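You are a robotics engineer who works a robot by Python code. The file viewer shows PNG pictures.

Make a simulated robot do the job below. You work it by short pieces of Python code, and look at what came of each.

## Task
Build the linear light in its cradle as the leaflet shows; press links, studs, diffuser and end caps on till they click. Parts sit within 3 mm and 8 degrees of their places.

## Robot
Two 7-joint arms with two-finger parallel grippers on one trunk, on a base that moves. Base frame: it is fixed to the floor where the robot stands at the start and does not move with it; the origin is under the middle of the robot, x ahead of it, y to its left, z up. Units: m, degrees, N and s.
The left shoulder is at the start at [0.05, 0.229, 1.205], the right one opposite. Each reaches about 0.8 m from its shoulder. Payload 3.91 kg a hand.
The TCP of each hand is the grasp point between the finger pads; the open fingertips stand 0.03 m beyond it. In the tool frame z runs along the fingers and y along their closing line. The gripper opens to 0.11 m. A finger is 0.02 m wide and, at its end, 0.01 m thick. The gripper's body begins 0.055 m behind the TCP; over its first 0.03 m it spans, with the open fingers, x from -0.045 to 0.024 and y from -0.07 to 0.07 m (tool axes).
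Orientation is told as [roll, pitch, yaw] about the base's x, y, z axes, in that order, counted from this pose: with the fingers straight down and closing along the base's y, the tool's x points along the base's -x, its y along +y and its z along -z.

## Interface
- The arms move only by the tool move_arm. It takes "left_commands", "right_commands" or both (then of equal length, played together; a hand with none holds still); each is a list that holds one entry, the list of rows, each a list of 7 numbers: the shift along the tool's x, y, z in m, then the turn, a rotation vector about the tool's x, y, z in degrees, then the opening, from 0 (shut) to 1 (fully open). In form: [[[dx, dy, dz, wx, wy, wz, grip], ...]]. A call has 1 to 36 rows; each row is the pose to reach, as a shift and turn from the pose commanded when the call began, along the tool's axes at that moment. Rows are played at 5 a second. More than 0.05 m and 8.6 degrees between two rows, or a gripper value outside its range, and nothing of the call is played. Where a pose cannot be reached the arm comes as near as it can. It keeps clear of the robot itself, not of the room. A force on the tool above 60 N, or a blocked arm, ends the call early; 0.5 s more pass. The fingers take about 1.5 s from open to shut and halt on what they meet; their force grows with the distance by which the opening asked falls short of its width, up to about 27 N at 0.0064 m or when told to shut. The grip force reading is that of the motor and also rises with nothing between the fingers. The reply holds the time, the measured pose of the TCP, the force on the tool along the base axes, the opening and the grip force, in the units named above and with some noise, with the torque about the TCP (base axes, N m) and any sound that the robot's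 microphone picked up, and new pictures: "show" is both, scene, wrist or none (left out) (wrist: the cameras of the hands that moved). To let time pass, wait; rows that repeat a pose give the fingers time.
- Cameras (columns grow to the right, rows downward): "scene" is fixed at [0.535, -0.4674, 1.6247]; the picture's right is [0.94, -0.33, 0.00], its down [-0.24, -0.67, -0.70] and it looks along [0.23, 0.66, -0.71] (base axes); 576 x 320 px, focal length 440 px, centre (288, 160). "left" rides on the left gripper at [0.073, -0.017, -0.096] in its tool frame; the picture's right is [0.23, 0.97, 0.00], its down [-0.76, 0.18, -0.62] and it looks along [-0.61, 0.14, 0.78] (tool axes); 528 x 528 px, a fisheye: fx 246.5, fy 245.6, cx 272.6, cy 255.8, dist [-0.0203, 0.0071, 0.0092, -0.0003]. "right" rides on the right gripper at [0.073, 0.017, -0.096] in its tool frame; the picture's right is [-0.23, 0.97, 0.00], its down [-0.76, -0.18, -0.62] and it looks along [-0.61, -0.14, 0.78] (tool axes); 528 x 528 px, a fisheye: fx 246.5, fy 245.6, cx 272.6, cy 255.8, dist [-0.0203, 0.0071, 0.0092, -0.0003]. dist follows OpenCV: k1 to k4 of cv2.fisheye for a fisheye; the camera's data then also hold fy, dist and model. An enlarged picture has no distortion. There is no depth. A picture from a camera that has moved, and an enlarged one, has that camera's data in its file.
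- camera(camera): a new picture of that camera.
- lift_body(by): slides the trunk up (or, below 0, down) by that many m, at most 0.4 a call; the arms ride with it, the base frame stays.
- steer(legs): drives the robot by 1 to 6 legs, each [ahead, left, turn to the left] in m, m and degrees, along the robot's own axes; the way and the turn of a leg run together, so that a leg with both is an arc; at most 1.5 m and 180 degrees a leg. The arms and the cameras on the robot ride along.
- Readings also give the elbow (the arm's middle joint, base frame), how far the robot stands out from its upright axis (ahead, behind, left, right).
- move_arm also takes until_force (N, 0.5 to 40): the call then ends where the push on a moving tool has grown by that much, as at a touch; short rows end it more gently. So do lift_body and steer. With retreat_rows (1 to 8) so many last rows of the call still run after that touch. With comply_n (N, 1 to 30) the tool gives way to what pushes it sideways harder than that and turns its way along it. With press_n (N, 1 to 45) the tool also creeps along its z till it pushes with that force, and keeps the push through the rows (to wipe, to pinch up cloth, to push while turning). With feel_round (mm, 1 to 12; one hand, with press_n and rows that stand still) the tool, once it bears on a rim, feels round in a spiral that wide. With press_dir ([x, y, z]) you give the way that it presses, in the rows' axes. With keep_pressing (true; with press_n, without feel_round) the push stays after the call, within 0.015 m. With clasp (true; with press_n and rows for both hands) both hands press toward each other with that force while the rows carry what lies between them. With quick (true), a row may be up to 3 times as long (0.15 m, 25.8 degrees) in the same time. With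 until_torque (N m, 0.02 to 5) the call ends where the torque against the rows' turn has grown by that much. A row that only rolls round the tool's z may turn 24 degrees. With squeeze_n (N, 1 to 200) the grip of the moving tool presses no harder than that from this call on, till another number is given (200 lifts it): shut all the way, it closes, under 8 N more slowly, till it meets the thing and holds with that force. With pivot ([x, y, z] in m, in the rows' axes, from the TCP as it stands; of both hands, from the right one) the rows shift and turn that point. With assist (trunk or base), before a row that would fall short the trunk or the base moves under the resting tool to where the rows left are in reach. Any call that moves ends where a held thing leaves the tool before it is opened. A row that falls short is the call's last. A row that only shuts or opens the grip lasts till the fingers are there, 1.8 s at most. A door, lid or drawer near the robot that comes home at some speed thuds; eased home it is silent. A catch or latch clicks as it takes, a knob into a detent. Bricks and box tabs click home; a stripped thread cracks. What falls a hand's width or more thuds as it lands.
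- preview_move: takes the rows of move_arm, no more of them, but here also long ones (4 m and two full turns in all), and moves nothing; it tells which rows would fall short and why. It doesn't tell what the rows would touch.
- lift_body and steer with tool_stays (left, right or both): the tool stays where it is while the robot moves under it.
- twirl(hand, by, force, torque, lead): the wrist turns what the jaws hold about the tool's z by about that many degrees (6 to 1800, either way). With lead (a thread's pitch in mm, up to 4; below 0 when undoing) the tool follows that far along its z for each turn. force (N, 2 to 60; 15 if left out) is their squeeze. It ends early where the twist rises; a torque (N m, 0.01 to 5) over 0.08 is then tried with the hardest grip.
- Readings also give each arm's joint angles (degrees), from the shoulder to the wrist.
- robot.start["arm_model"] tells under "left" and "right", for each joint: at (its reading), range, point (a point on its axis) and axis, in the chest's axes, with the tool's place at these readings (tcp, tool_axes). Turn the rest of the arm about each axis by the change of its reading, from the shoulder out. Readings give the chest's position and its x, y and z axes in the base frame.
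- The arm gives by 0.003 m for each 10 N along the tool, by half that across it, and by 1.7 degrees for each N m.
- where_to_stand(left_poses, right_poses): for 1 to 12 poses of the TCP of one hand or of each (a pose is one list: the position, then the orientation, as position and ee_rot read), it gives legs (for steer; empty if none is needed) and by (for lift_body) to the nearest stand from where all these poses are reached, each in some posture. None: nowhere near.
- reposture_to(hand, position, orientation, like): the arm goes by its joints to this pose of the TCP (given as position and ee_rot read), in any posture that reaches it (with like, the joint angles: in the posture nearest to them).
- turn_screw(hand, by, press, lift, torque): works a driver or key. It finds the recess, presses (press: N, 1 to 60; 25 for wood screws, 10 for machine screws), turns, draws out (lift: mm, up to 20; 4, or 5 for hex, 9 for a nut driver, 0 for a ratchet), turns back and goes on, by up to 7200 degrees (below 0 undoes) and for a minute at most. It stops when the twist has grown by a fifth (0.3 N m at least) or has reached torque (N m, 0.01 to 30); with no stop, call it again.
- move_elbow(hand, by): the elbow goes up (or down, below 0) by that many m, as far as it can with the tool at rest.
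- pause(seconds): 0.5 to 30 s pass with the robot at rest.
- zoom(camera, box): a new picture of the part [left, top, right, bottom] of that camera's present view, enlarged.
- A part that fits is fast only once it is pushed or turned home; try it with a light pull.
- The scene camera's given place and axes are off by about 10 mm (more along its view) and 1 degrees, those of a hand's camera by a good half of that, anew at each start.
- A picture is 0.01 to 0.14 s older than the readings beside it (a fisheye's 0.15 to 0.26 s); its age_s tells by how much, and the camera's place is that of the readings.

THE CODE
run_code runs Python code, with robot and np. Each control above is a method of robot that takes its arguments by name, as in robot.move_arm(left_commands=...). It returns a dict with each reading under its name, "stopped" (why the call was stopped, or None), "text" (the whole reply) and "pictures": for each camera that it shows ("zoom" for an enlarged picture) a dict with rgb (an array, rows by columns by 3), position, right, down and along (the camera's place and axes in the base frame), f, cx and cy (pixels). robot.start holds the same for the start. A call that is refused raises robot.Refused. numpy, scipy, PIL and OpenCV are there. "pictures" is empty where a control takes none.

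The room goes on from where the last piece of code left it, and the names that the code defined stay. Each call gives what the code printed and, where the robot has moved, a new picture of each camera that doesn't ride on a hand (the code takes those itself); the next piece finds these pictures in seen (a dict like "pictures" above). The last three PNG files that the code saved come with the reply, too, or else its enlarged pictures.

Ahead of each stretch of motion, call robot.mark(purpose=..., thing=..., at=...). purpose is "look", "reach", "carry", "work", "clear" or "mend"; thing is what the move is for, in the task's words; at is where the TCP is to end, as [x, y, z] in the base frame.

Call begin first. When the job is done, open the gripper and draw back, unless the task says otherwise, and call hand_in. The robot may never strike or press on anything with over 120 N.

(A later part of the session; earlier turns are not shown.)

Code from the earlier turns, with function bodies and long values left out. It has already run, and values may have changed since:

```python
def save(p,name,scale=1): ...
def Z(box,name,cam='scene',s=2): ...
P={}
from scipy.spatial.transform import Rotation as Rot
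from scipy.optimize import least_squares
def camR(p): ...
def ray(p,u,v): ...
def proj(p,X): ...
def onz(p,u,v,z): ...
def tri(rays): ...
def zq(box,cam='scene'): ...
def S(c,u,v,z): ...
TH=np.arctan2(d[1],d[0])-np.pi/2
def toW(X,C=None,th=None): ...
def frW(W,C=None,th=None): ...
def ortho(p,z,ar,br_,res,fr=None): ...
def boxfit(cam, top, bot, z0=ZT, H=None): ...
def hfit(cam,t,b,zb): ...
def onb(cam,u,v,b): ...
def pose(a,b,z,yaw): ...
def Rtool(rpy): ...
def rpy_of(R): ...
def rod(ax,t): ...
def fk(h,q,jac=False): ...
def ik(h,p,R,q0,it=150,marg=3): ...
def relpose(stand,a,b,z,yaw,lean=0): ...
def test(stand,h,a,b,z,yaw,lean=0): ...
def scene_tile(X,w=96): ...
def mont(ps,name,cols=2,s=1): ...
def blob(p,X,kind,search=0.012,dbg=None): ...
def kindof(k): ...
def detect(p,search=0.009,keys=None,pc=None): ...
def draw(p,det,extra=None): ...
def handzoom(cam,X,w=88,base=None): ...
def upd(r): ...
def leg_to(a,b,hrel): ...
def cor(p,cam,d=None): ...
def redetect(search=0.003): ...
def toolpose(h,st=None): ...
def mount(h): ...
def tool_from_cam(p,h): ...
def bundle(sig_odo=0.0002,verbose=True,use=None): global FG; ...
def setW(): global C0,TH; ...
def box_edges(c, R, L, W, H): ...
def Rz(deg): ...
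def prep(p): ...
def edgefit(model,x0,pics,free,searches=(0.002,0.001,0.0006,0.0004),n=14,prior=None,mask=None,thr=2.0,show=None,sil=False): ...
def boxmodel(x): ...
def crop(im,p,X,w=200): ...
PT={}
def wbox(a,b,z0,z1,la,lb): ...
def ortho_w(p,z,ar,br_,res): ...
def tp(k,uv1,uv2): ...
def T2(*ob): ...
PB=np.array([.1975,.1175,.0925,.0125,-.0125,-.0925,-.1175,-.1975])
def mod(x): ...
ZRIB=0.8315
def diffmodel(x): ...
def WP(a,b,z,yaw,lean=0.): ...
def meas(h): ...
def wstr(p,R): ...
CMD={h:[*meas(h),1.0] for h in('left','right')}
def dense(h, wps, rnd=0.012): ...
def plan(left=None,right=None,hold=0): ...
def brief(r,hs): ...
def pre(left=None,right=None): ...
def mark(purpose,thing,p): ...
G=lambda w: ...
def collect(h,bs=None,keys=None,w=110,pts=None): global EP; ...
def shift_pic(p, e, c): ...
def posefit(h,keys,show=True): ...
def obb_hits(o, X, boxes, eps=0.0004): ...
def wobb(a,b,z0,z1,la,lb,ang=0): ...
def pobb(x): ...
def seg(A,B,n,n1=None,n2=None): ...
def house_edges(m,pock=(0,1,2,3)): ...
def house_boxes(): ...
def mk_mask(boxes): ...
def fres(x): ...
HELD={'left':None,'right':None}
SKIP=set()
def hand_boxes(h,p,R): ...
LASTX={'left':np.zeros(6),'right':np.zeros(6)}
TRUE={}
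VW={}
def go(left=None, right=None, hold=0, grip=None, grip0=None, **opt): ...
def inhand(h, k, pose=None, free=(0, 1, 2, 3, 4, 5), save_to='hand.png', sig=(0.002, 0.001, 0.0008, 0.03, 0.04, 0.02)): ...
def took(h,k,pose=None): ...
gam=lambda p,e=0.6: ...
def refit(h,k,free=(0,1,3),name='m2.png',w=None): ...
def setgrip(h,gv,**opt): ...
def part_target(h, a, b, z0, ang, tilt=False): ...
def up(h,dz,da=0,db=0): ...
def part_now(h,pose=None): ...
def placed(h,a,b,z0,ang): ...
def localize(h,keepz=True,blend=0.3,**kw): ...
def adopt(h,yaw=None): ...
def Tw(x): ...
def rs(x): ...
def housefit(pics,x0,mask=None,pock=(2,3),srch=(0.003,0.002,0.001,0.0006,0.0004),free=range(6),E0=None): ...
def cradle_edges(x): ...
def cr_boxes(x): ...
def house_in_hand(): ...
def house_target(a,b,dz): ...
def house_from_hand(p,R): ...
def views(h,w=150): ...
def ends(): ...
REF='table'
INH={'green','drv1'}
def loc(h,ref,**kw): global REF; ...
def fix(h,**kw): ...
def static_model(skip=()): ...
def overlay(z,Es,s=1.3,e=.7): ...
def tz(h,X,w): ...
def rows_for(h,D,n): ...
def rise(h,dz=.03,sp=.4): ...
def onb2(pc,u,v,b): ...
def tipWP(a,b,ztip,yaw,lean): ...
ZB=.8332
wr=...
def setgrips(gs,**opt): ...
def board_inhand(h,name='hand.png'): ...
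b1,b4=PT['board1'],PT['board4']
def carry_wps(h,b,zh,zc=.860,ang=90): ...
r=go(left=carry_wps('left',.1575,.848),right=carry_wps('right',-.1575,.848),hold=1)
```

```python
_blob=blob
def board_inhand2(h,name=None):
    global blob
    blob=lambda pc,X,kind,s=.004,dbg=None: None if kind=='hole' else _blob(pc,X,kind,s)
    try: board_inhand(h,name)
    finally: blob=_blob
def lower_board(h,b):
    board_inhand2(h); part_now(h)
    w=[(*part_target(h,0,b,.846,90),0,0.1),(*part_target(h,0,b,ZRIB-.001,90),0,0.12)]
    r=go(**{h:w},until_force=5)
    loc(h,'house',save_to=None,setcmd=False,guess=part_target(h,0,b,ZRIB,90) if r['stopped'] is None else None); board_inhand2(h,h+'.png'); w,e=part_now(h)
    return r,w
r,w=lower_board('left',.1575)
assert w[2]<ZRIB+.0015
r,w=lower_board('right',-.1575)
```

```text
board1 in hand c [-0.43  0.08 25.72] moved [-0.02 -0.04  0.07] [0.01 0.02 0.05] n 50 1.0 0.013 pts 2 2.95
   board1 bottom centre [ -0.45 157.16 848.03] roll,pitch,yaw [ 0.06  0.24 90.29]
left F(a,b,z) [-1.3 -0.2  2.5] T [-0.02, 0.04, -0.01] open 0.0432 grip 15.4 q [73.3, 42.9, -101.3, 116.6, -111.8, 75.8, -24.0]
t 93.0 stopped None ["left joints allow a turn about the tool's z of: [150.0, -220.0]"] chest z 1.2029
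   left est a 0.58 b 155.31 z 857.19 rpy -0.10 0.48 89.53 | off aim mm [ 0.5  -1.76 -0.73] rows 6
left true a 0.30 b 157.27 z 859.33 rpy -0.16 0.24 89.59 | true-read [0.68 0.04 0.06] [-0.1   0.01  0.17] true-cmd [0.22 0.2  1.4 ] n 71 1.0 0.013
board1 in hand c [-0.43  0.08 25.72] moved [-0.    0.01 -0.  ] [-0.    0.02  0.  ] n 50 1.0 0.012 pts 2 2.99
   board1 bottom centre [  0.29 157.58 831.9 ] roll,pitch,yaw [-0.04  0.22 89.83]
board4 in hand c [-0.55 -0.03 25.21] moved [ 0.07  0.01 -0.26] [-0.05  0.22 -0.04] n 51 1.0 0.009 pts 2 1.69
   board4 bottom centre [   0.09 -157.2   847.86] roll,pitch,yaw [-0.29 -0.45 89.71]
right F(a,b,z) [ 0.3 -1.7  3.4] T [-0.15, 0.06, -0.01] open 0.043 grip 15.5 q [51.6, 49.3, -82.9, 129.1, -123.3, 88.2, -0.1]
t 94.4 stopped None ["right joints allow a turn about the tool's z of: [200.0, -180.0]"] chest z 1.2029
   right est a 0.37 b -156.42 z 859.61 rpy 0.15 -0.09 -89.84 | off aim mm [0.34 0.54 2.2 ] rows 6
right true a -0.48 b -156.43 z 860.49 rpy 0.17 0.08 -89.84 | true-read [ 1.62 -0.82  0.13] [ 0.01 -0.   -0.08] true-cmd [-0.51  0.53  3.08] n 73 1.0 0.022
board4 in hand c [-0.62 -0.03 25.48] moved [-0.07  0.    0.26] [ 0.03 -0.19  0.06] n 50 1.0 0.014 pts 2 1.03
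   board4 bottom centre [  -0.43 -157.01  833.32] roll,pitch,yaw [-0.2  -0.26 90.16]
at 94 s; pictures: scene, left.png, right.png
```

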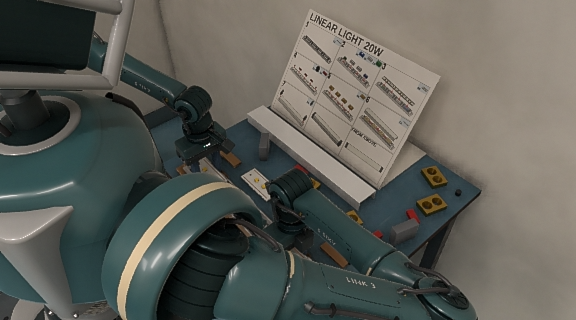

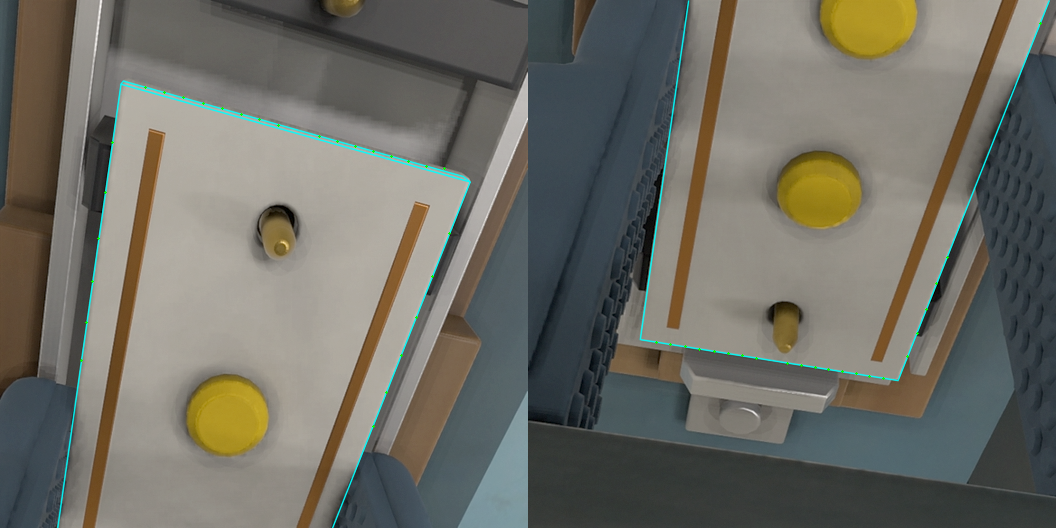

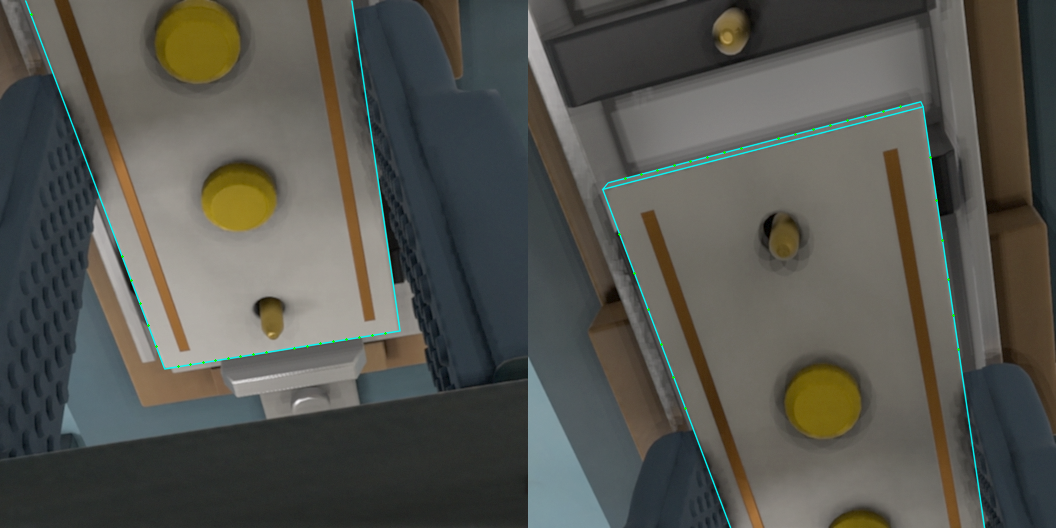

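```python
mark('clear','LED boards',up('left',.03)[0])
r=setgrips({'left':G(.054),'right':G(.054)})
assert min(r['left_opening'],r['right_opening'])>.052
for h,b in(('left',.1575),('right',-.1575)):
    INH.add(HELD[h][0]); placed(h,0,b,ZRIB,90)
    loc(h,'house',save_to=None,keepz=False)
b2=PT['board2']; l3=PT['link3']
wl=[(*up('left',.032),G(.054),0.5),(*WP(b2[0],b2[1],.888,b2[3]),G(.058)),(*WP(b2[0],b2[1],.860,b2[3]),G(.058),.5)]
wr=[(*up('right',.04),G(.054),0.5),(*WP(.2,-.225,.91,-110),G(.03)),(*WP(l3[0],l3[1],.895,l3[3]-180),G(.024)),(*WP(l3[0],l3[1],.86,l3[3]-180),G(.024),.5)]
pre(wl,wr)
mark('reach','LED board (left), link (right)',WP(b2[0],b2[1],ZB,b2[3])[0])
r=go(left=wl,right=wr)
loc('left','table',skip=['board2'],save_to='m1.png',rmax=.2); refit('left','board2',name=None)
loc('right','table',skip=['link3'],save_to='m2.png',rmax=.2); refit('right','link3',name=None)
```

```text
left F(a,b,z) [ 2.  -0.8  3.2] T [0.03, 0.03, 0.03] open 0.0537 grip 0.1 q [73.3, 42.9, -101.3, 116.5, -111.7, 75.8, -24.1]
right F(a,b,z) [ 1.  -0.6  4.2] T [-0.03, 0.06, 0.03] open 0.0539 grip 0.0 q [51.7, 49.3, -82.9, 129.0, -123.2, 88.1, -0.3]
t 95.0 stopped None ["left joints allow a turn about the tool's z of: [150.0, -220.0]", "right joints allow a turn about the tool's z of: [200.0, -180.0]"] chest z 1.2029
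left true a 2.87 b 154.96 z 868.17 rpy 2.09 -2.92 89.80 | true-read [ 3.31 -2.98  8.02] [2.93 2.22 0.35] true-cmd [ 2.79 -2.1  10.25] n 115 0.9 0.108
right true a 1.43 b -156.66 z 858.54 rpy -0.86 -0.17 -89.80 | true-read [ 3.03 -1.19 -1.52] [-0.27  0.97 -0.07] true-cmd [1.41 0.3  1.12] n 126 1.0 0.057
14 every row is in reach
left F(a,b,z) [-0.1  0.1  0.9] T [-0.03, 0.01, 0.01] open 0.0581 grip 0.0 q [73.0, 20.7, -98.4, 93.3, -107.4, 76.2, -25.8]
right F(a,b,z) [ 0.5 -0.1  0.6] T [-0.02, 0.0, -0.05] open 0.0237 grip 0.0 q [63.7, 37.5, -71.6, 62.7, -109.4, 82.0, -27.5]
t 98.2 stopped None ["left joints allow a turn about the tool's z of: [150.0, -230.0]", "right joints allow a turn about the tool's z of: [200.0, -140.0]"] chest z 1.2064
   left est a 86.36 b 63.16 z 862.26 rpy 1.65 -2.31 89.96 | off aim mm [-1.56 -1.83  2.26] rows 14
   right est a 290.37 b -246.00 z 858.86 rpy -0.48 -0.57 -118.00 | off aim mm [-0.93 -2.08 -1.14] rows 14
left true a 86.00 b 65.25 z 852.92 rpy -0.24 0.67 89.68 | true-read [ 2.94 -0.9  -1.33] [-0.05  0.34  0.04] true-cmd [-1.92  0.25 -7.08] n 203 0.97 0.043
board2 [ 87.97  65.18 805.6   89.97] change [ 0.05  0.19  0.   -0.05] 56 1.0 0.099
right true a 291.28 b -245.07 z 861.43 rpy 0.22 -0.02 -117.95 | true-read [ 3.93 -0.26  1.06] [-0.1   0.09 -0.01] true-cmd [-0.02 -1.16  1.43] n 268 0.93 0.117
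link3 [ 291.27 -243.82  797.4    62.46] change [-0.03  0.1   0.    0.26] 70 1.0 0.052
at 98 s; pictures: scene, m1.png, m2.png
```

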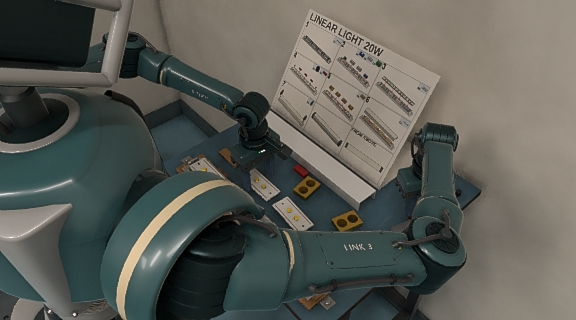

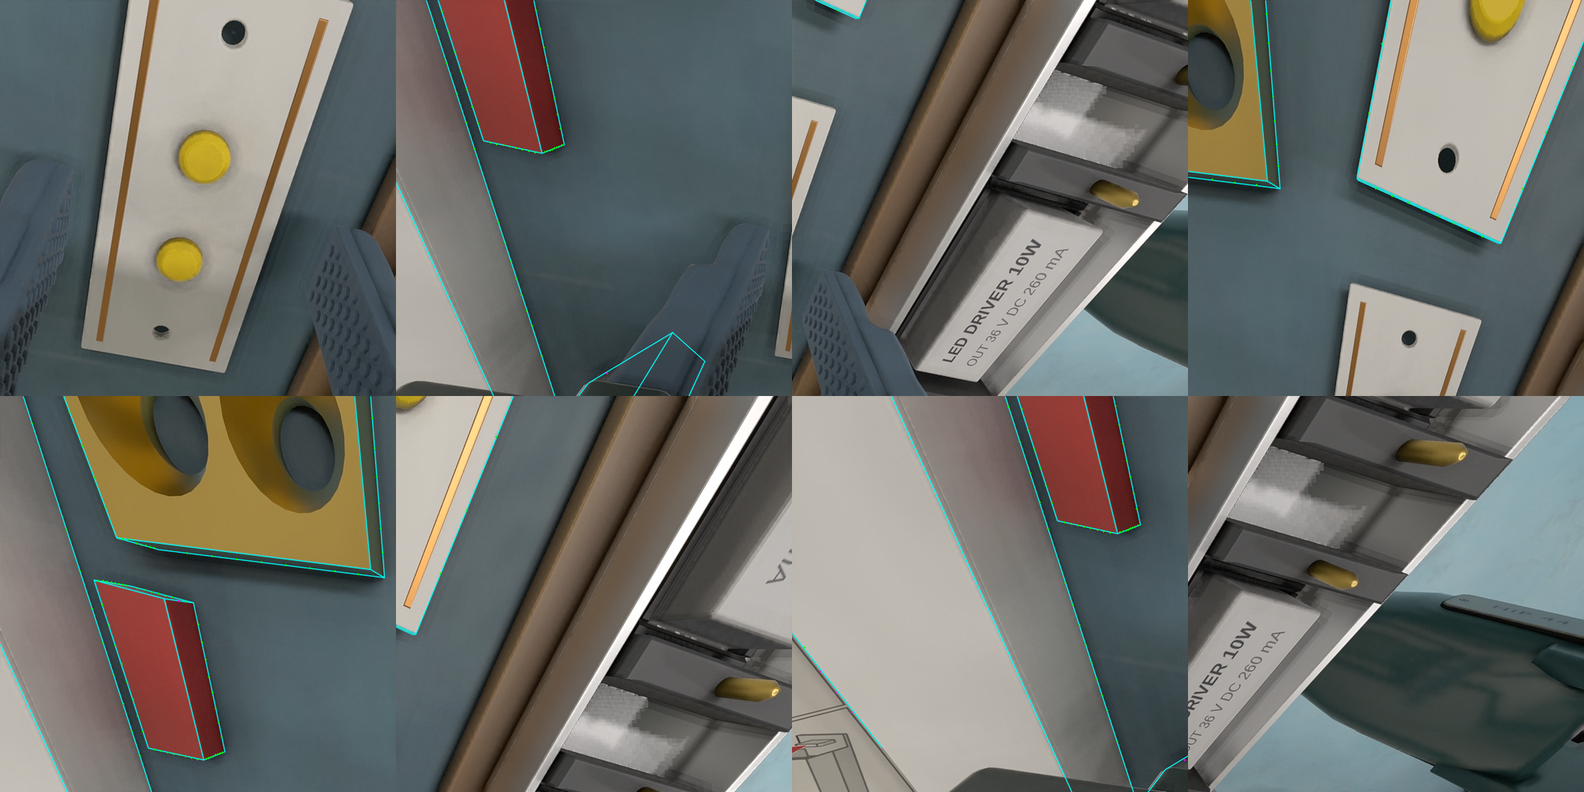

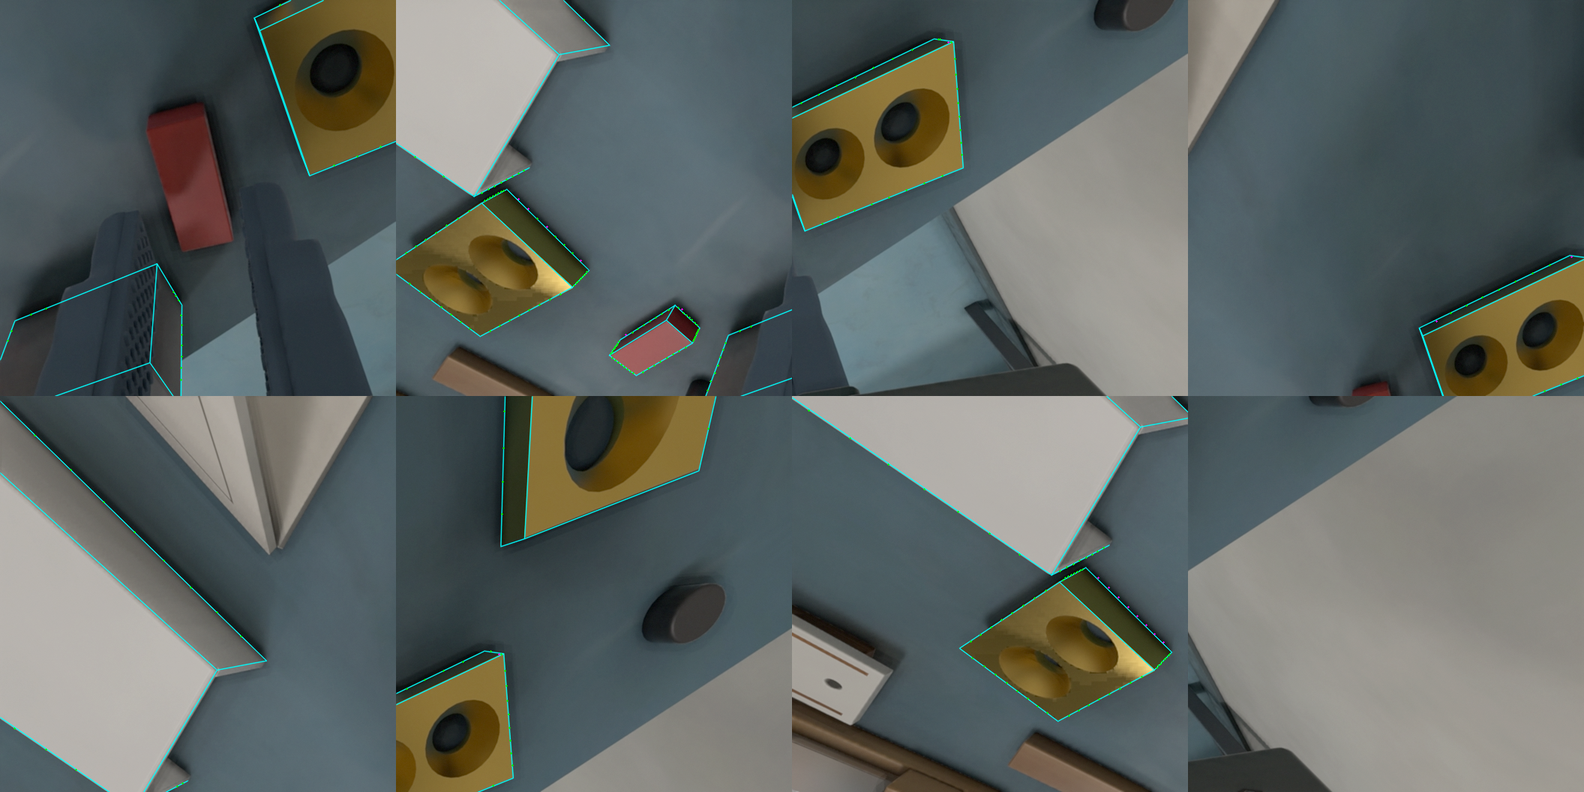

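```python
def loc(h,ref,gate=True,**kw):
    global REF
    REF=ref; old=[CMD[h][0].copy(),CMD[h][1].copy()]; g0=kw.get('guess') or old; out=localize(h,**kw)
    d=out[0]-g0[0]; a=np.degrees(Rot.from_matrix(out[1]@g0[1].T).magnitude())
    if gate and (np.linalg.norm(d[:2])>.0035 or abs(d[2])>.005 or a>1.3):
        CMD[h][0],CMD[h][1]=old; raise AssertionError('implausible fit')
    return out
CMD['left'][0]=TRUE['left'][0].copy(); CMD['left'][1]=TRUE['left'][1].copy()
b2=PT['board2']; ZB=.8345
r=go(left=[(*WP(b2[0],b2[1],ZB,b2[3]),G(.058),.35)])
assert abs(r['left_wrist_force'][2])<3
r=setgrip('left',0,squeeze_n=15)
loc('left','table',skip=['board2'],save_to=None,rmax=.22,keepz=False); took('left','board2',TRUE['left']); board_inhand2('left')
mark('carry','LED board',part_target('left',0,.0525,ZRIB,90)[0])
r=go(left=carry_wps('left',.0525,.848),hold=1)
board_inhand2('left'); loc('left','house',save_to='m1.png'); part_now('left')
```

```text
left F(a,b,z) [ 0.2  0.5 -0.3] T [-0.02, -0.01, -0.03] open 0.0581 grip 0.0 q [71.3, 19.3, -99.5, 90.3, -108.7, 74.9, -26.4]
t 99.3 stopped None ["left joints allow a turn about the tool's z of: [150.0, -230.0]"] chest z 1.2064
   left est a 87.93 b 64.54 z 832.34 rpy 0.02 0.08 89.65 | off aim mm [-0.04 -0.64 -2.16] rows 4
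left F(a,b,z) [0.4 0.3 0.7] T [0.01, 0.02, 0.0] open 0.0433 grip 15.6 q [71.4, 19.3, -99.4, 90.3, -108.7, 75.0, -26.2]
t 100.6 stopped None ["left joints allow a turn about the tool's z of: [150.0, -230.0]"] chest z 1.2064
left true a 88.47 b 65.18 z 834.05 rpy -0.11 -0.00 90.16 | true-read [ 1.26 -1.5  -0.97] [-0.03  0.3   0.22] true-cmd [ 0.5  -0.   -0.45] n 184 0.99 0.047
board2 in hand c [ 0.03  0.02 26.42] moved [ 0.03 -0.53 -0.34] [-0.25 -0.03 -0.2 ] n 50 1.0 0.004 pts 2 0.76
left F(a,b,z) [ 0.3 -0.   0.1] T [0.01, -0.01, 0.03] open 0.0432 grip 16.0 q [73.1, 24.7, -99.8, 113.6, -111.5, 81.2, -9.3]
t 102.3 stopped None ["left joints allow a turn about the tool's z of: [170.0, -200.0]"] chest z 1.2064
   left est a -1.89 b 52.36 z 875.66 rpy -0.08 -0.00 90.30 | off aim mm [-1.92 -0.17 -0.46] rows 8
board2 in hand c [-0.37  0.11 26.59] moved [-0.4   0.09  0.17] [-0.14  0.24 -0.17] n 49 1.0 0.013 pts 2 2.97
left true a -0.84 b 53.81 z 876.11 rpy -0.38 0.15 90.13 | true-read [ 2.32 -0.05 -0.52] [-0.18 -0.    0.05] true-cmd [-0.87  1.28 -0.01] n 53 1.0 0.018
   board2 bottom centre [ -0.77  54.1  847.81] roll,pitch,yaw [ 0.12  0.36 90.31]
at 102 s; pictures: scene, m1.png
```

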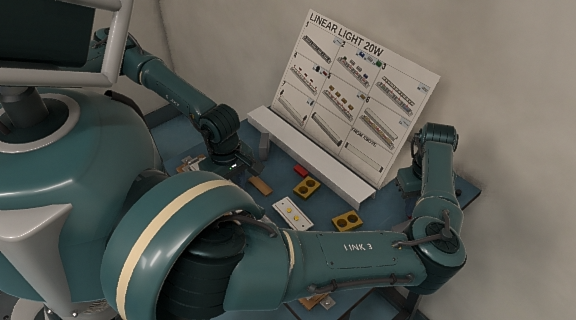

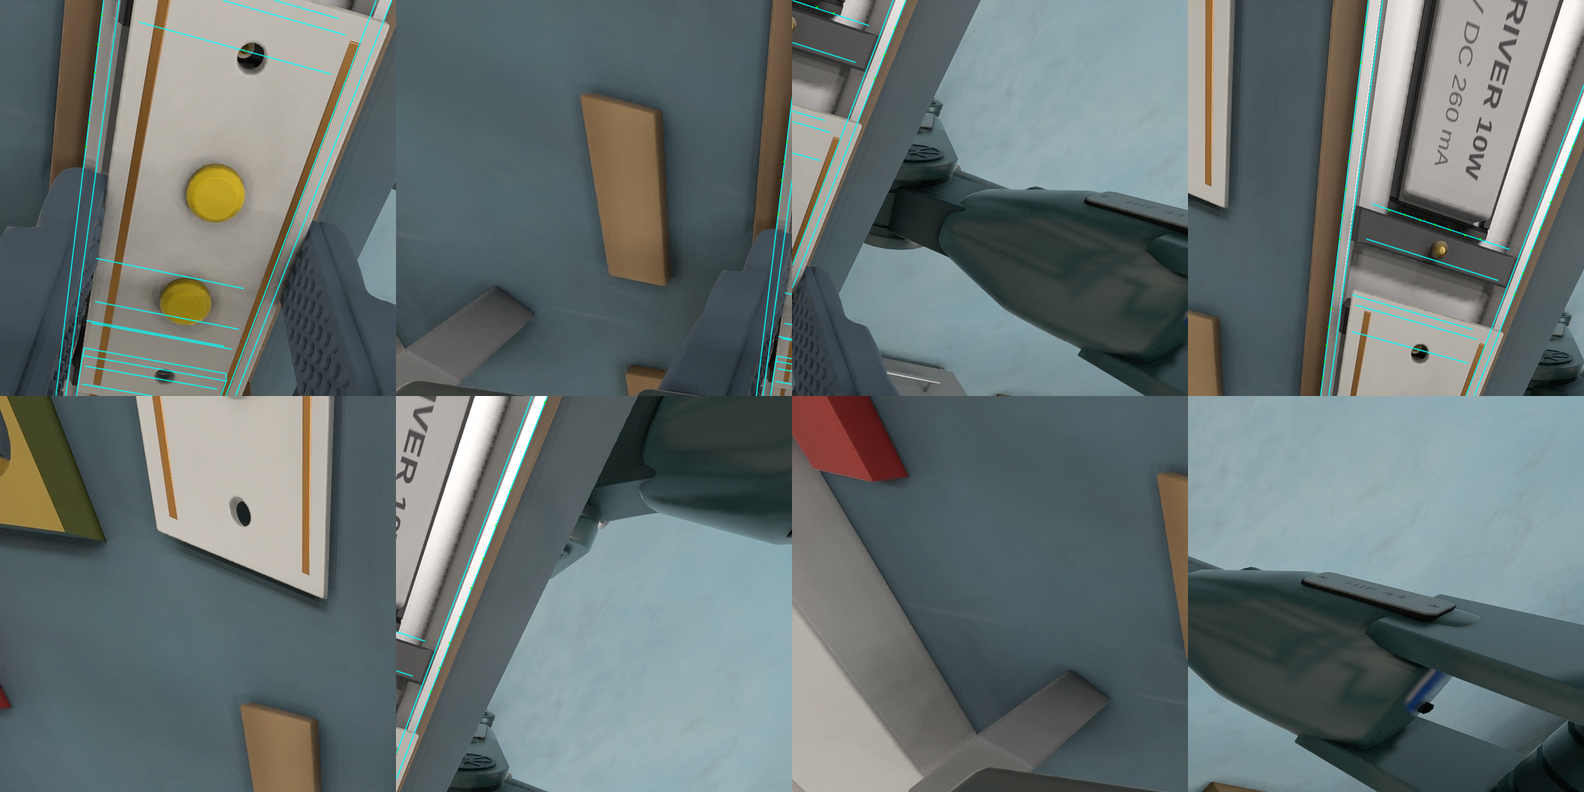

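```python
PINZ={i:.837 for i in range(8)}
for i in(0,1,6,7): PINZ[i]=.8388
def _loc(h,skip=(),save_to='loc.png',rmax=0.16,setcmd=True,x0=None,srch=None):
    p,R=meas(h); pics=views(h); E0,B=static_model(skip)
    E0=[e for e in E0 if np.linalg.norm(((e[0]+e[1])/2-p)[:2])<rmax]; B=[b for b in B if np.linalg.norm((b[0]-p)[:2])<rmax+.08 or b[2].max()>.1]
    A0=np.array([e[0] for e in E0]); B0=np.array([e[1] for e in E0]); cur={'x':np.zeros(6)}; HB=hand_boxes(h,p,R)
    inv=lambda x,X:p+(X-p-x[:3])@Rot.from_rotvec(x[3:]).as_matrix()
    ob=[]
    if REF=='house':
        Bn=[b for b in B if b[2][0]>.0031]; f0=lambda Y:p+x0[:3]+Rot.from_rotvec(x0[3:]).as_matrix()@(Y-p)
        for i,z in PINZ.items():
            X=frW([0,PB[i],z]); Xi=inv(x0,X)
            if np.linalg.norm((X-p)[:2])>.15: continue
            if obb_hits(pics[0]['position'],[Xi+[0,0,.004],Xi-[0,0,.003]],HB).any() or obb_hits(f0(pics[0]['position']),[X+[0,0,.004],X-[0,0,.003]],Bn).any(): continue
            best=None
            for pc in pics:
                if (Xi-pc['position'])@camR(pc)[:,2]<.03: continue
                uv=proj(pc,Xi)[0]
                if min(uv.min(),528-uv.max())<40: continue
                b_=_blob(pc,Xi,'pin',.003)
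                if b_: ob.append((pc,X,np.array(b_),pc['f']/np.linalg.norm(Xi-pc['position']),i)); break
    def mod(x):
        cur['x']=x; return [(a,b,e[2],e[3]) for a,b,e in zip(inv(x,A0),inv(x,B0),E0)]
    def mask(pc,X):
        x=cur['x']; Rr=Rot.from_rotvec(x[3:]).as_matrix(); f=lambda Y:p+x[:3]+Rr@(Y-p)
        return not(obb_hits(pc['position'],X,HB)[0] or obb_hits(f(pc['position']),f(X),B)[0])
    pinres=lambda x:np.concatenate([(proj(pc,inv(x,X))[0]-uv)/ppm for pc,X,uv,ppm,i in ob]+[np.zeros(0)])
    def pri(x): return np.r_[np.tile(pinres(x)/.0004,6),(x[:3]-x0[:3])/[.0015,.0015,.003],(x[3:]-x0[3:])/.004]
    xs=x0
    if ob: xs=least_squares(pri,x0,x_scale=1e-3).x
    x,inf=edgefit(mod,xs,pics,range(6),searches=SRCH,n=8,mask=mask,sil=True,thr=3,prior=pri)
    LASTX[h]=x; Wm=Rz(-np.degrees(TH)); pt,Rt=p+x[:3],Rot.from_rotvec(x[3:]).as_matrix()@R; TRUE[h]=(pt,Rt)
    VW[h]=[shift_pic(q,x,p) for q in pics]
    print(h,'true',wstr(pt,Rt),'| true-read',(Wm@x[:3]*1e3).round(2),'true-cmd',(Wm@(pt-CMD[h][0])*1e3).round(2),'n',inf['n'],round(inf['inl'],2),round(inf['med'],3),'pins',[o[4] for o in ob],(pinres(x)*1e3).round(2))
    if setcmd: CMD[h][0],CMD[h][1]=pt,Rt
    if save_to: mont(inf['ims'],save_to,4,0.75)
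    return pt,Rt
SRCH=(0.002,0.0012,0.0008,0.0005,0.0004)
CMD['left'][:2]=part_target('left',0,.0525,.848,90)
loc('left','house',save_to='m1.png'); part_now('left')
```

```text
left true a -0.43 b 52.54 z 875.97 rpy 0.05 0.16 90.13 | true-read [ 2.73 -1.32 -0.66] true-cmd [-0.55  0.41 -0.32] n 57 0.98 0.019 pins [4] [-0.03 -0.02]
   board2 bottom centre [ -0.58  52.83 847.68] roll,pitch,yaw [ 0.55  0.38 90.31]
at 102 s; pictures: m1.png
```

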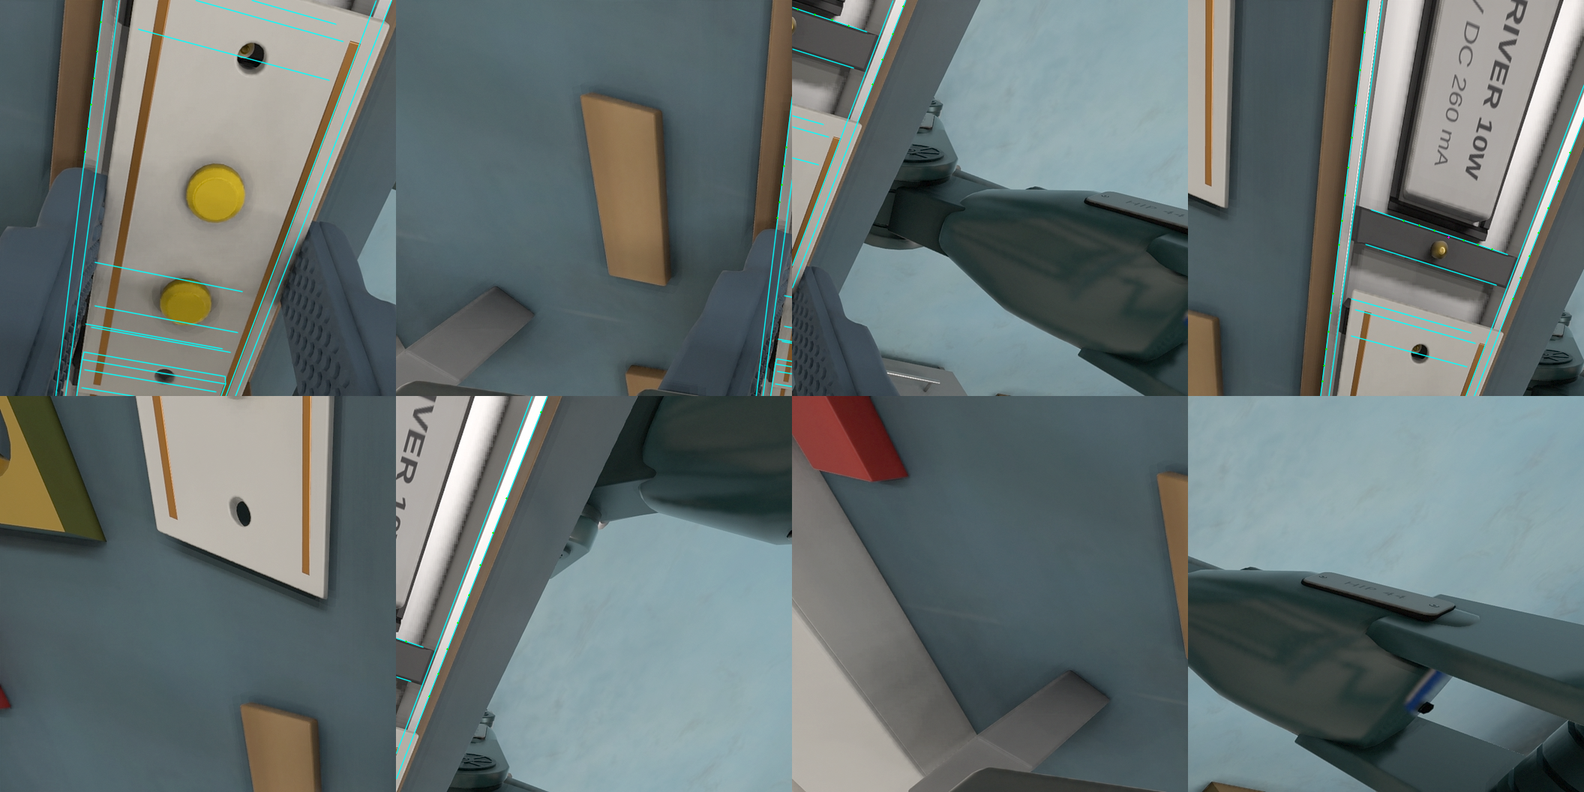

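```python
_locg=loc
def loc(h,ref,srch=None,**kw):
    global SRCH
    SRCH=srch or ((0.002,0.0012,0.0008,0.0005,0.0004) if ref=='house' else (0.0035,0.0025,0.0015,0.001,0.0006,0.0004))
    return _locg(h,ref,**kw)
def lower_board(h,b):
    w=[(*part_target(h,0,b,.846,90),0,0.1),(*part_target(h,0,b,ZRIB-.0007,90),0,0.12)]
    r=go(**{h:w},until_force=5)
    loc(h,'house',save_to=None,setcmd=False,guess=part_target(h,0,b,ZRIB+.001,90) if r['stopped'] is None else None); board_inhand2(h,h+'.png'); w,e=part_now(h)
    return r,w
r,w=lower_board('left',.0525)
assert r['stopped'] is None and w[2]<ZRIB+.003
mark('clear','LED board',up('left',.03)[0])
r=setgrip('left',G(.054)); INH.add('board2'); placed('left',0,.0525,ZRIB,90); PINZ[2]=PINZ[3]=.8388
CMD['left'][0]=np.r_[TRUE['left'][0][:2],CMD['left'][0][2]]
b3=PT['board3']
wl=[(*up('left',.032),G(.054),0.5),(*WP(b3[0],b3[1],.888,b3[3]),G(.058)),(*WP(b3[0],b3[1],.858,b3[3]),G(.058),.5)]
pre(wl+[(*WP(b3[0],b3[1],ZB,b3[3]),G(.058),.5)])
mark('reach','LED board',WP(b3[0],b3[1],ZB,b3[3])[0])
r=go(left=wl)
loc('left','table',skip=['board3'],save_to='m1.png',rmax=.2); refit('left','board3',name=None)
```

```text
left F(a,b,z) [-1.   0.1  3.8] T [0.05, 0.05, -0.01] open 0.0432 grip 15.9 q [71.6, 24.3, -100.9, 111.9, -113.2, 79.8, -10.3]
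t 103.7 stopped None ["left joints allow a turn about the tool's z of: [170.0, -210.0]"] chest z 1.2065
   left est a 0.22 b 52.56 z 858.88 rpy 0.02 0.15 89.71 | off aim mm [ 0.09  0.43 -0.21] rows 6
left true a 0.60 b 52.54 z 859.75 rpy 0.03 0.25 89.69 | true-read [ 3.12 -1.34  0.2 ] true-cmd [0.48 0.41 0.66] n 72 1.0 0.015 pins [4] [ 0.03 -0.07]
board2 in hand c [-0.41  0.12 26.58] moved [-0.04  0.01 -0.01] [-0.04  0.01  0.02] n 49 1.0 0.016 pts 2 3.13
   board2 bottom centre [  0.45  52.82 831.46] roll,pitch,yaw [ 0.58  0.47 89.85]
left F(a,b,z) [1.  0.1 3.5] T [-0.06, 0.09, -0.05] open 0.0538 grip 0.0 q [71.6, 24.3, -100.9, 111.7, -113.2, 79.7, -10.4]
t 104.3 stopped None ["left joints allow a turn about the tool's z of: [170.0, -210.0]"] chest z 1.2064
10 every row is in reach
left F(a,b,z) [-0.1  0.  -0.9] T [0.02, 0.01, 0.02] open 0.0583 grip 0.0 q [71.8, -0.5, -97.6, 79.5, -106.9, 79.9, -23.5]
t 106.5 stopped None ["left joints allow a turn about the tool's z of: [150.0, -220.0]"] chest z 1.2064
   left est a 86.94 b -60.42 z 858.49 rpy 0.42 0.27 84.92 | off aim mm [ 1.04 -1.64  0.49] rows 9
left true a 85.70 b -60.02 z 858.43 rpy 0.29 -0.11 85.00 | true-read [ 1.88 -0.94  0.14] true-cmd [-0.2  -1.24  0.43] n 142 0.98 0.031 pins [] []
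board3 [ 85.92 -58.64 805.6   85.13] change [ 0.02  0.14  0.   -0.09] 56 1.0 0.09
at 107 s; pictures: scene, left.png, m1.png
```

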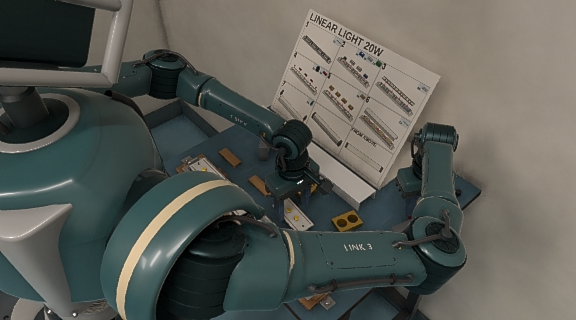

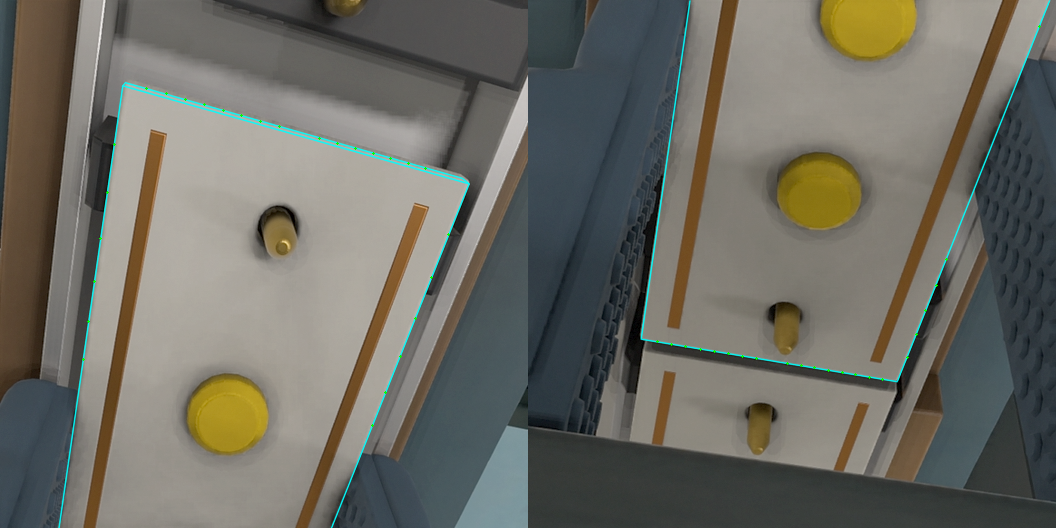

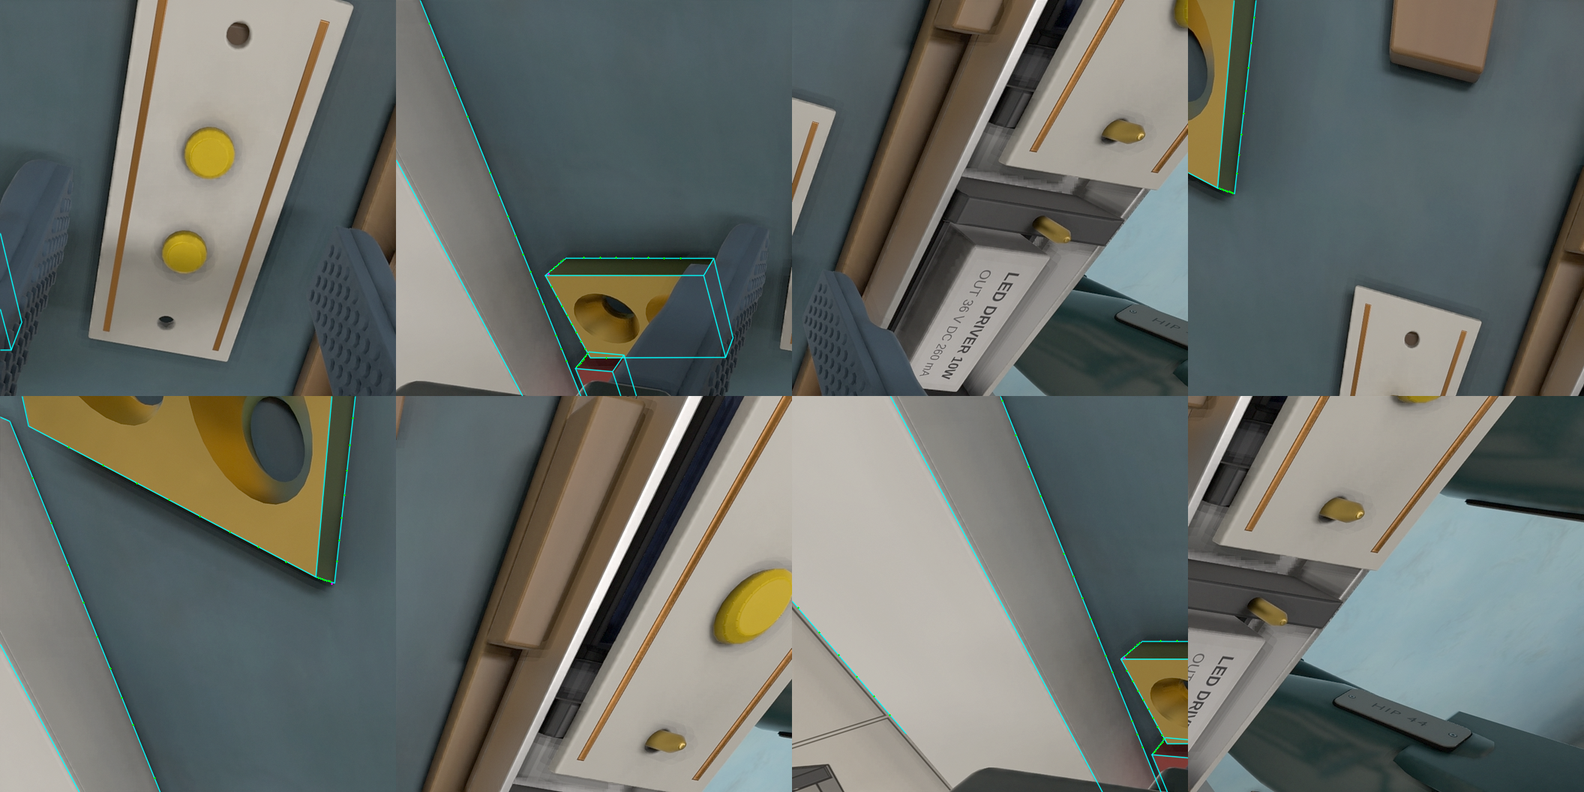

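```python
b3=PT['board3']; ZB=.8352
r=go(left=[(*WP(b3[0],b3[1],ZB,b3[3]),G(.058),.35)])
assert abs(r['left_wrist_force'][2])<3
r=setgrip('left',0,squeeze_n=15)
loc('left','table',skip=['board3'],save_to=None,rmax=.22,keepz=False); took('left','board3',TRUE['left']); board_inhand2('left')
w=carry_wps('left',-.0525,.848); pre(w+[(*part_target('left',0,-.0525,ZRIB,90),0)])
mark('carry','LED board',part_target('left',0,-.0525,ZRIB,90)[0])
r=go(left=w,hold=1)
board_inhand2('left'); loc('left','house',save_to='m1.png'); part_now('left')
```

```text
left F(a,b,z) [-0.8  0.2  0.2] T [-0.04, 0.0, -0.03] open 0.0583 grip 0.0 q [69.8, -0.6, -99.2, 77.7, -108.7, 77.2, -24.3]
t 107.8 stopped None ["left joints allow a turn about the tool's z of: [150.0, -220.0]"] chest z 1.2064
   left est a 86.67 b -58.09 z 835.81 rpy -0.25 0.09 84.92 | off aim mm [0.75 0.54 0.61] rows 4
left F(a,b,z) [-0.6 -1.1  0.2] T [0.05, 0.0, 0.0] open 0.0433 grip 12.4 q [69.8, -0.6, -99.2, 77.6, -108.7, 77.2, -24.2]
t 108.9 stopped None ["left joints allow a turn about the tool's z of: [150.0, -220.0]"] chest z 1.2064
left true a 86.38 b -58.36 z 835.08 rpy -0.14 0.12 85.09 | true-read [ 1.6  -1.2  -0.49] true-cmd [ 0.46  0.28 -0.12] n 94 1.0 0.026 pins [] []
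board3 in hand c [ 0.53  0.03 27.11] moved [ 0.27 -0.47 -0.67] [-0.15 -0.11  0.02] n 53 1.0 0.005 pts 2 0.82
8 every row is in reach
left F(a,b,z) [ 0.1 -0.  -1. ] T [0.03, 0.0, -0.01] open 0.0431 grip 15.5 q [71.9, 5.7, -99.3, 102.4, -110.7, 83.5, -2.0]
t 110.6 stopped None ["left joints allow a turn about the tool's z of: [170.0, -200.0]"] chest z 1.2064
   left est a -1.86 b -51.01 z 875.87 rpy -0.14 0.02 89.94 | off aim mm [-1.9   0.97 -0.94] rows 8
board3 in hand c [ 0.54  0.02 27.18] moved [ 0.01 -0.01  0.07] [-0.02 -0.    0.01] n 49 1.0 0.009 pts 2 0.81
left true a 1.71 b -51.16 z 875.92 rpy 2.22 0.42 89.90 | true-read [ 5.17 -1.35 -0.44] true-cmd [ 1.67  0.82 -0.9 ] n 68 1.0 0.039 pins [6] [1.17 0.68]
Traceback (most recent call last):
  File "code72", line 10, in <module>
    board_inhand2('left'); loc('left','house',save_to='m1.png'); part_now('left')
                           ~~~^^^^^^^^^^^^^^^^^^^^^^^^^^^^^^^^^
  File "code71", line 6, in loc
    return _locg(h,ref,**kw)
  File "code69", line 7, in loc
    CMD[h][0],CMD[h][1]=old; raise AssertionError('implausible fit')
                             ^^^^^^^^^^^^^^^^^^^^^^^^^^^^^^^^^^^^^^^
AssertionError: implausible fit
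at 111 s; pictures: scene, m1.png
```

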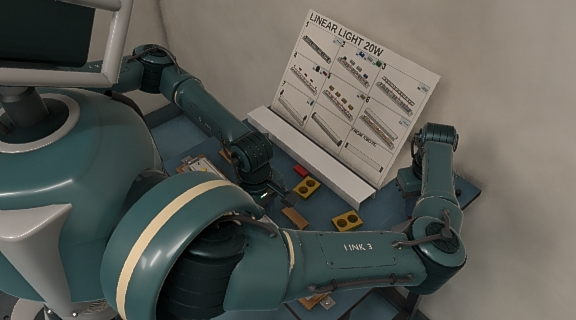

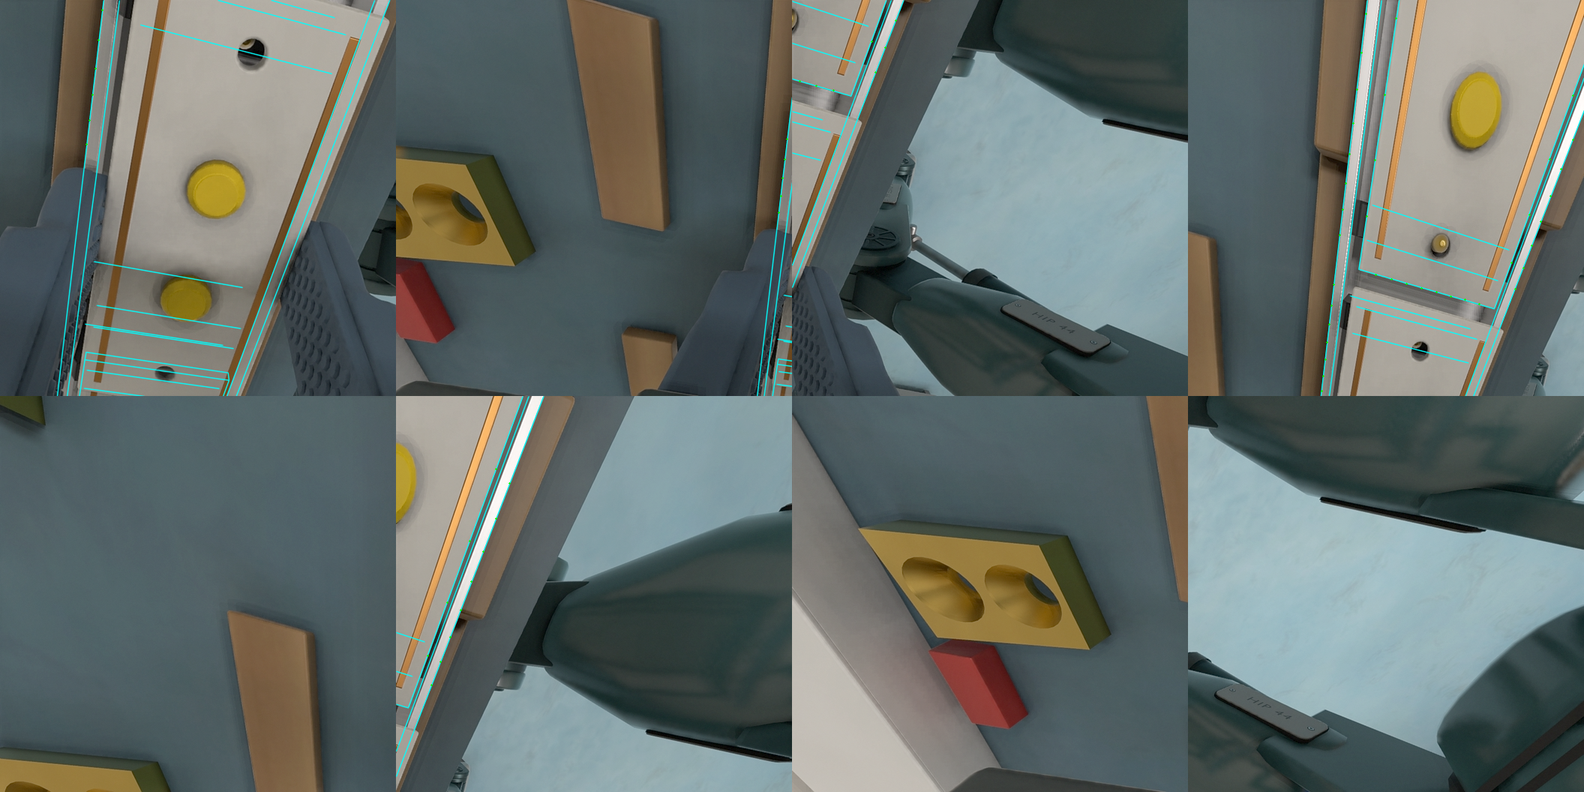

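```python
import inspect
for k in('board1','board2','board3','board4'): 
    if k in INH: SKIP.add(k)
TILTSIG=.001
def _loc(h,skip=(),save_to='loc.png',rmax=0.16,setcmd=True,x0=None,srch=None):
    p,R=meas(h); pics=views(h); E0,B=static_model(skip)
    E0=[e for e in E0 if np.linalg.norm(((e[0]+e[1])/2-p)[:2])<rmax]; B=[b for b in B if np.linalg.norm((b[0]-p)[:2])<rmax+.08 or b[2].max()>.1]
    A0=np.array([e[0] for e in E0]); B0=np.array([e[1] for e in E0]); cur={'x':np.zeros(6)}; HB=hand_boxes(h,p,R)
    inv=lambda x,X:p+(X-p-x[:3])@Rot.from_rotvec(x[3:]).as_matrix()
    ob=[]
    if REF=='house':
        Bn=[b for b in B if b[2][0]>.0031]; f0=lambda Y:p+x0[:3]+Rot.from_rotvec(x0[3:]).as_matrix()@(Y-p)
        for i,z in PINZ.items():
            X=frW([0,PB[i],z]); Xi=inv(x0,X)
            if np.linalg.norm((X-p)[:2])>.15: continue
            if obb_hits(pics[0]['position'],[Xi+[0,0,.004],Xi-[0,0,.003]],HB).any() or obb_hits(f0(pics[0]['position']),[X+[0,0,.004],X-[0,0,.003]],Bn).any(): continue
            for pc in pics:
                if (Xi-pc['position'])@camR(pc)[:,2]<.03: continue
                uv=proj(pc,Xi)[0]
                if min(uv.min(),528-uv.max())<40: continue
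                b_=_blob(pc,Xi,'pin',.003)
                if b_: ob.append((pc,X,np.array(b_),pc['f']/np.linalg.norm(Xi-pc['position']),i)); break
    def mod(x):
        cur['x']=x; return [(a,b,e[2],e[3]) for a,b,e in zip(inv(x,A0),inv(x,B0),E0)]
    def mask(pc,X):
        x=cur['x']; Rr=Rot.from_rotvec(x[3:]).as_matrix(); f=lambda Y:p+x[:3]+Rr@(Y-p)
        return not(obb_hits(pc['position'],X,HB)[0] or obb_hits(f(pc['position']),f(X),B)[0])
    pinres=lambda x:np.concatenate([(proj(pc,inv(x,X))[0]-uv)/ppm for pc,X,uv,ppm,i in ob]+[np.zeros(0)])
    rep=8 if REF=='house' else 1
    def pri(x): return np.r_[np.tile(pinres(x)/.0004,8),(x[:3]-x0[:3])/[.0015,.0015,.003],np.tile((x[3:5]-x0[3:5])/.004,rep),(x[5]-x0[5])/.005]
    xs=x0
    if ob: xs=least_squares(pri,x0,x_scale=1e-3).x
    x,inf=edgefit(mod,xs,pics,range(6),searches=SRCH,n=8,mask=mask,sil=True,thr=3,prior=pri)
    LASTX[h]=x; Wm=Rz(-np.degrees(TH)); pt,Rt=p+x[:3],Rot.from_rotvec(x[3:]).as_matrix()@R; TRUE[h]=(pt,Rt)
    VW[h]=[shift_pic(q,x,p) for q in pics]
    print(h,'true',wstr(pt,Rt),'| true-read',(Wm@x[:3]*1e3).round(2),'true-cmd',(Wm@(pt-CMD[h][0])*1e3).round(2),'n',inf['n'],round(inf['inl'],2),round(inf['med'],3),'pins',[o[4] for o in ob],(pinres(x)*1e3).round(2))
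    if setcmd: CMD[h][0],CMD[h][1]=pt,Rt
    if save_to: mont(inf['ims'],save_to,4,0.75)
    return pt,Rt
loc('left','table',save_to=None,setcmd=False,rmax=.25)
loc('left','house',save_to='m1.png'); part_now('left')
```

```text
left true a -1.36 b -51.31 z 877.96 rpy -0.29 -0.04 89.90 | true-read [ 2.1  -1.51  1.61] true-cmd [-1.4   0.67  1.15] n 174 0.94 0.071 pins [] []
left true a -0.46 b -51.19 z 877.33 rpy -0.03 0.01 89.94 | true-read [ 3.   -1.38  0.97] true-cmd [-0.5   0.79  0.51] n 44 1.0 0.025 pins [6] [0.33 0.06]
   board3 bottom centre [ -0.47 -51.72 848.45] roll,pitch,yaw [ 0.29 -0.22 89.94]
at 111 s; pictures: m1.png
```

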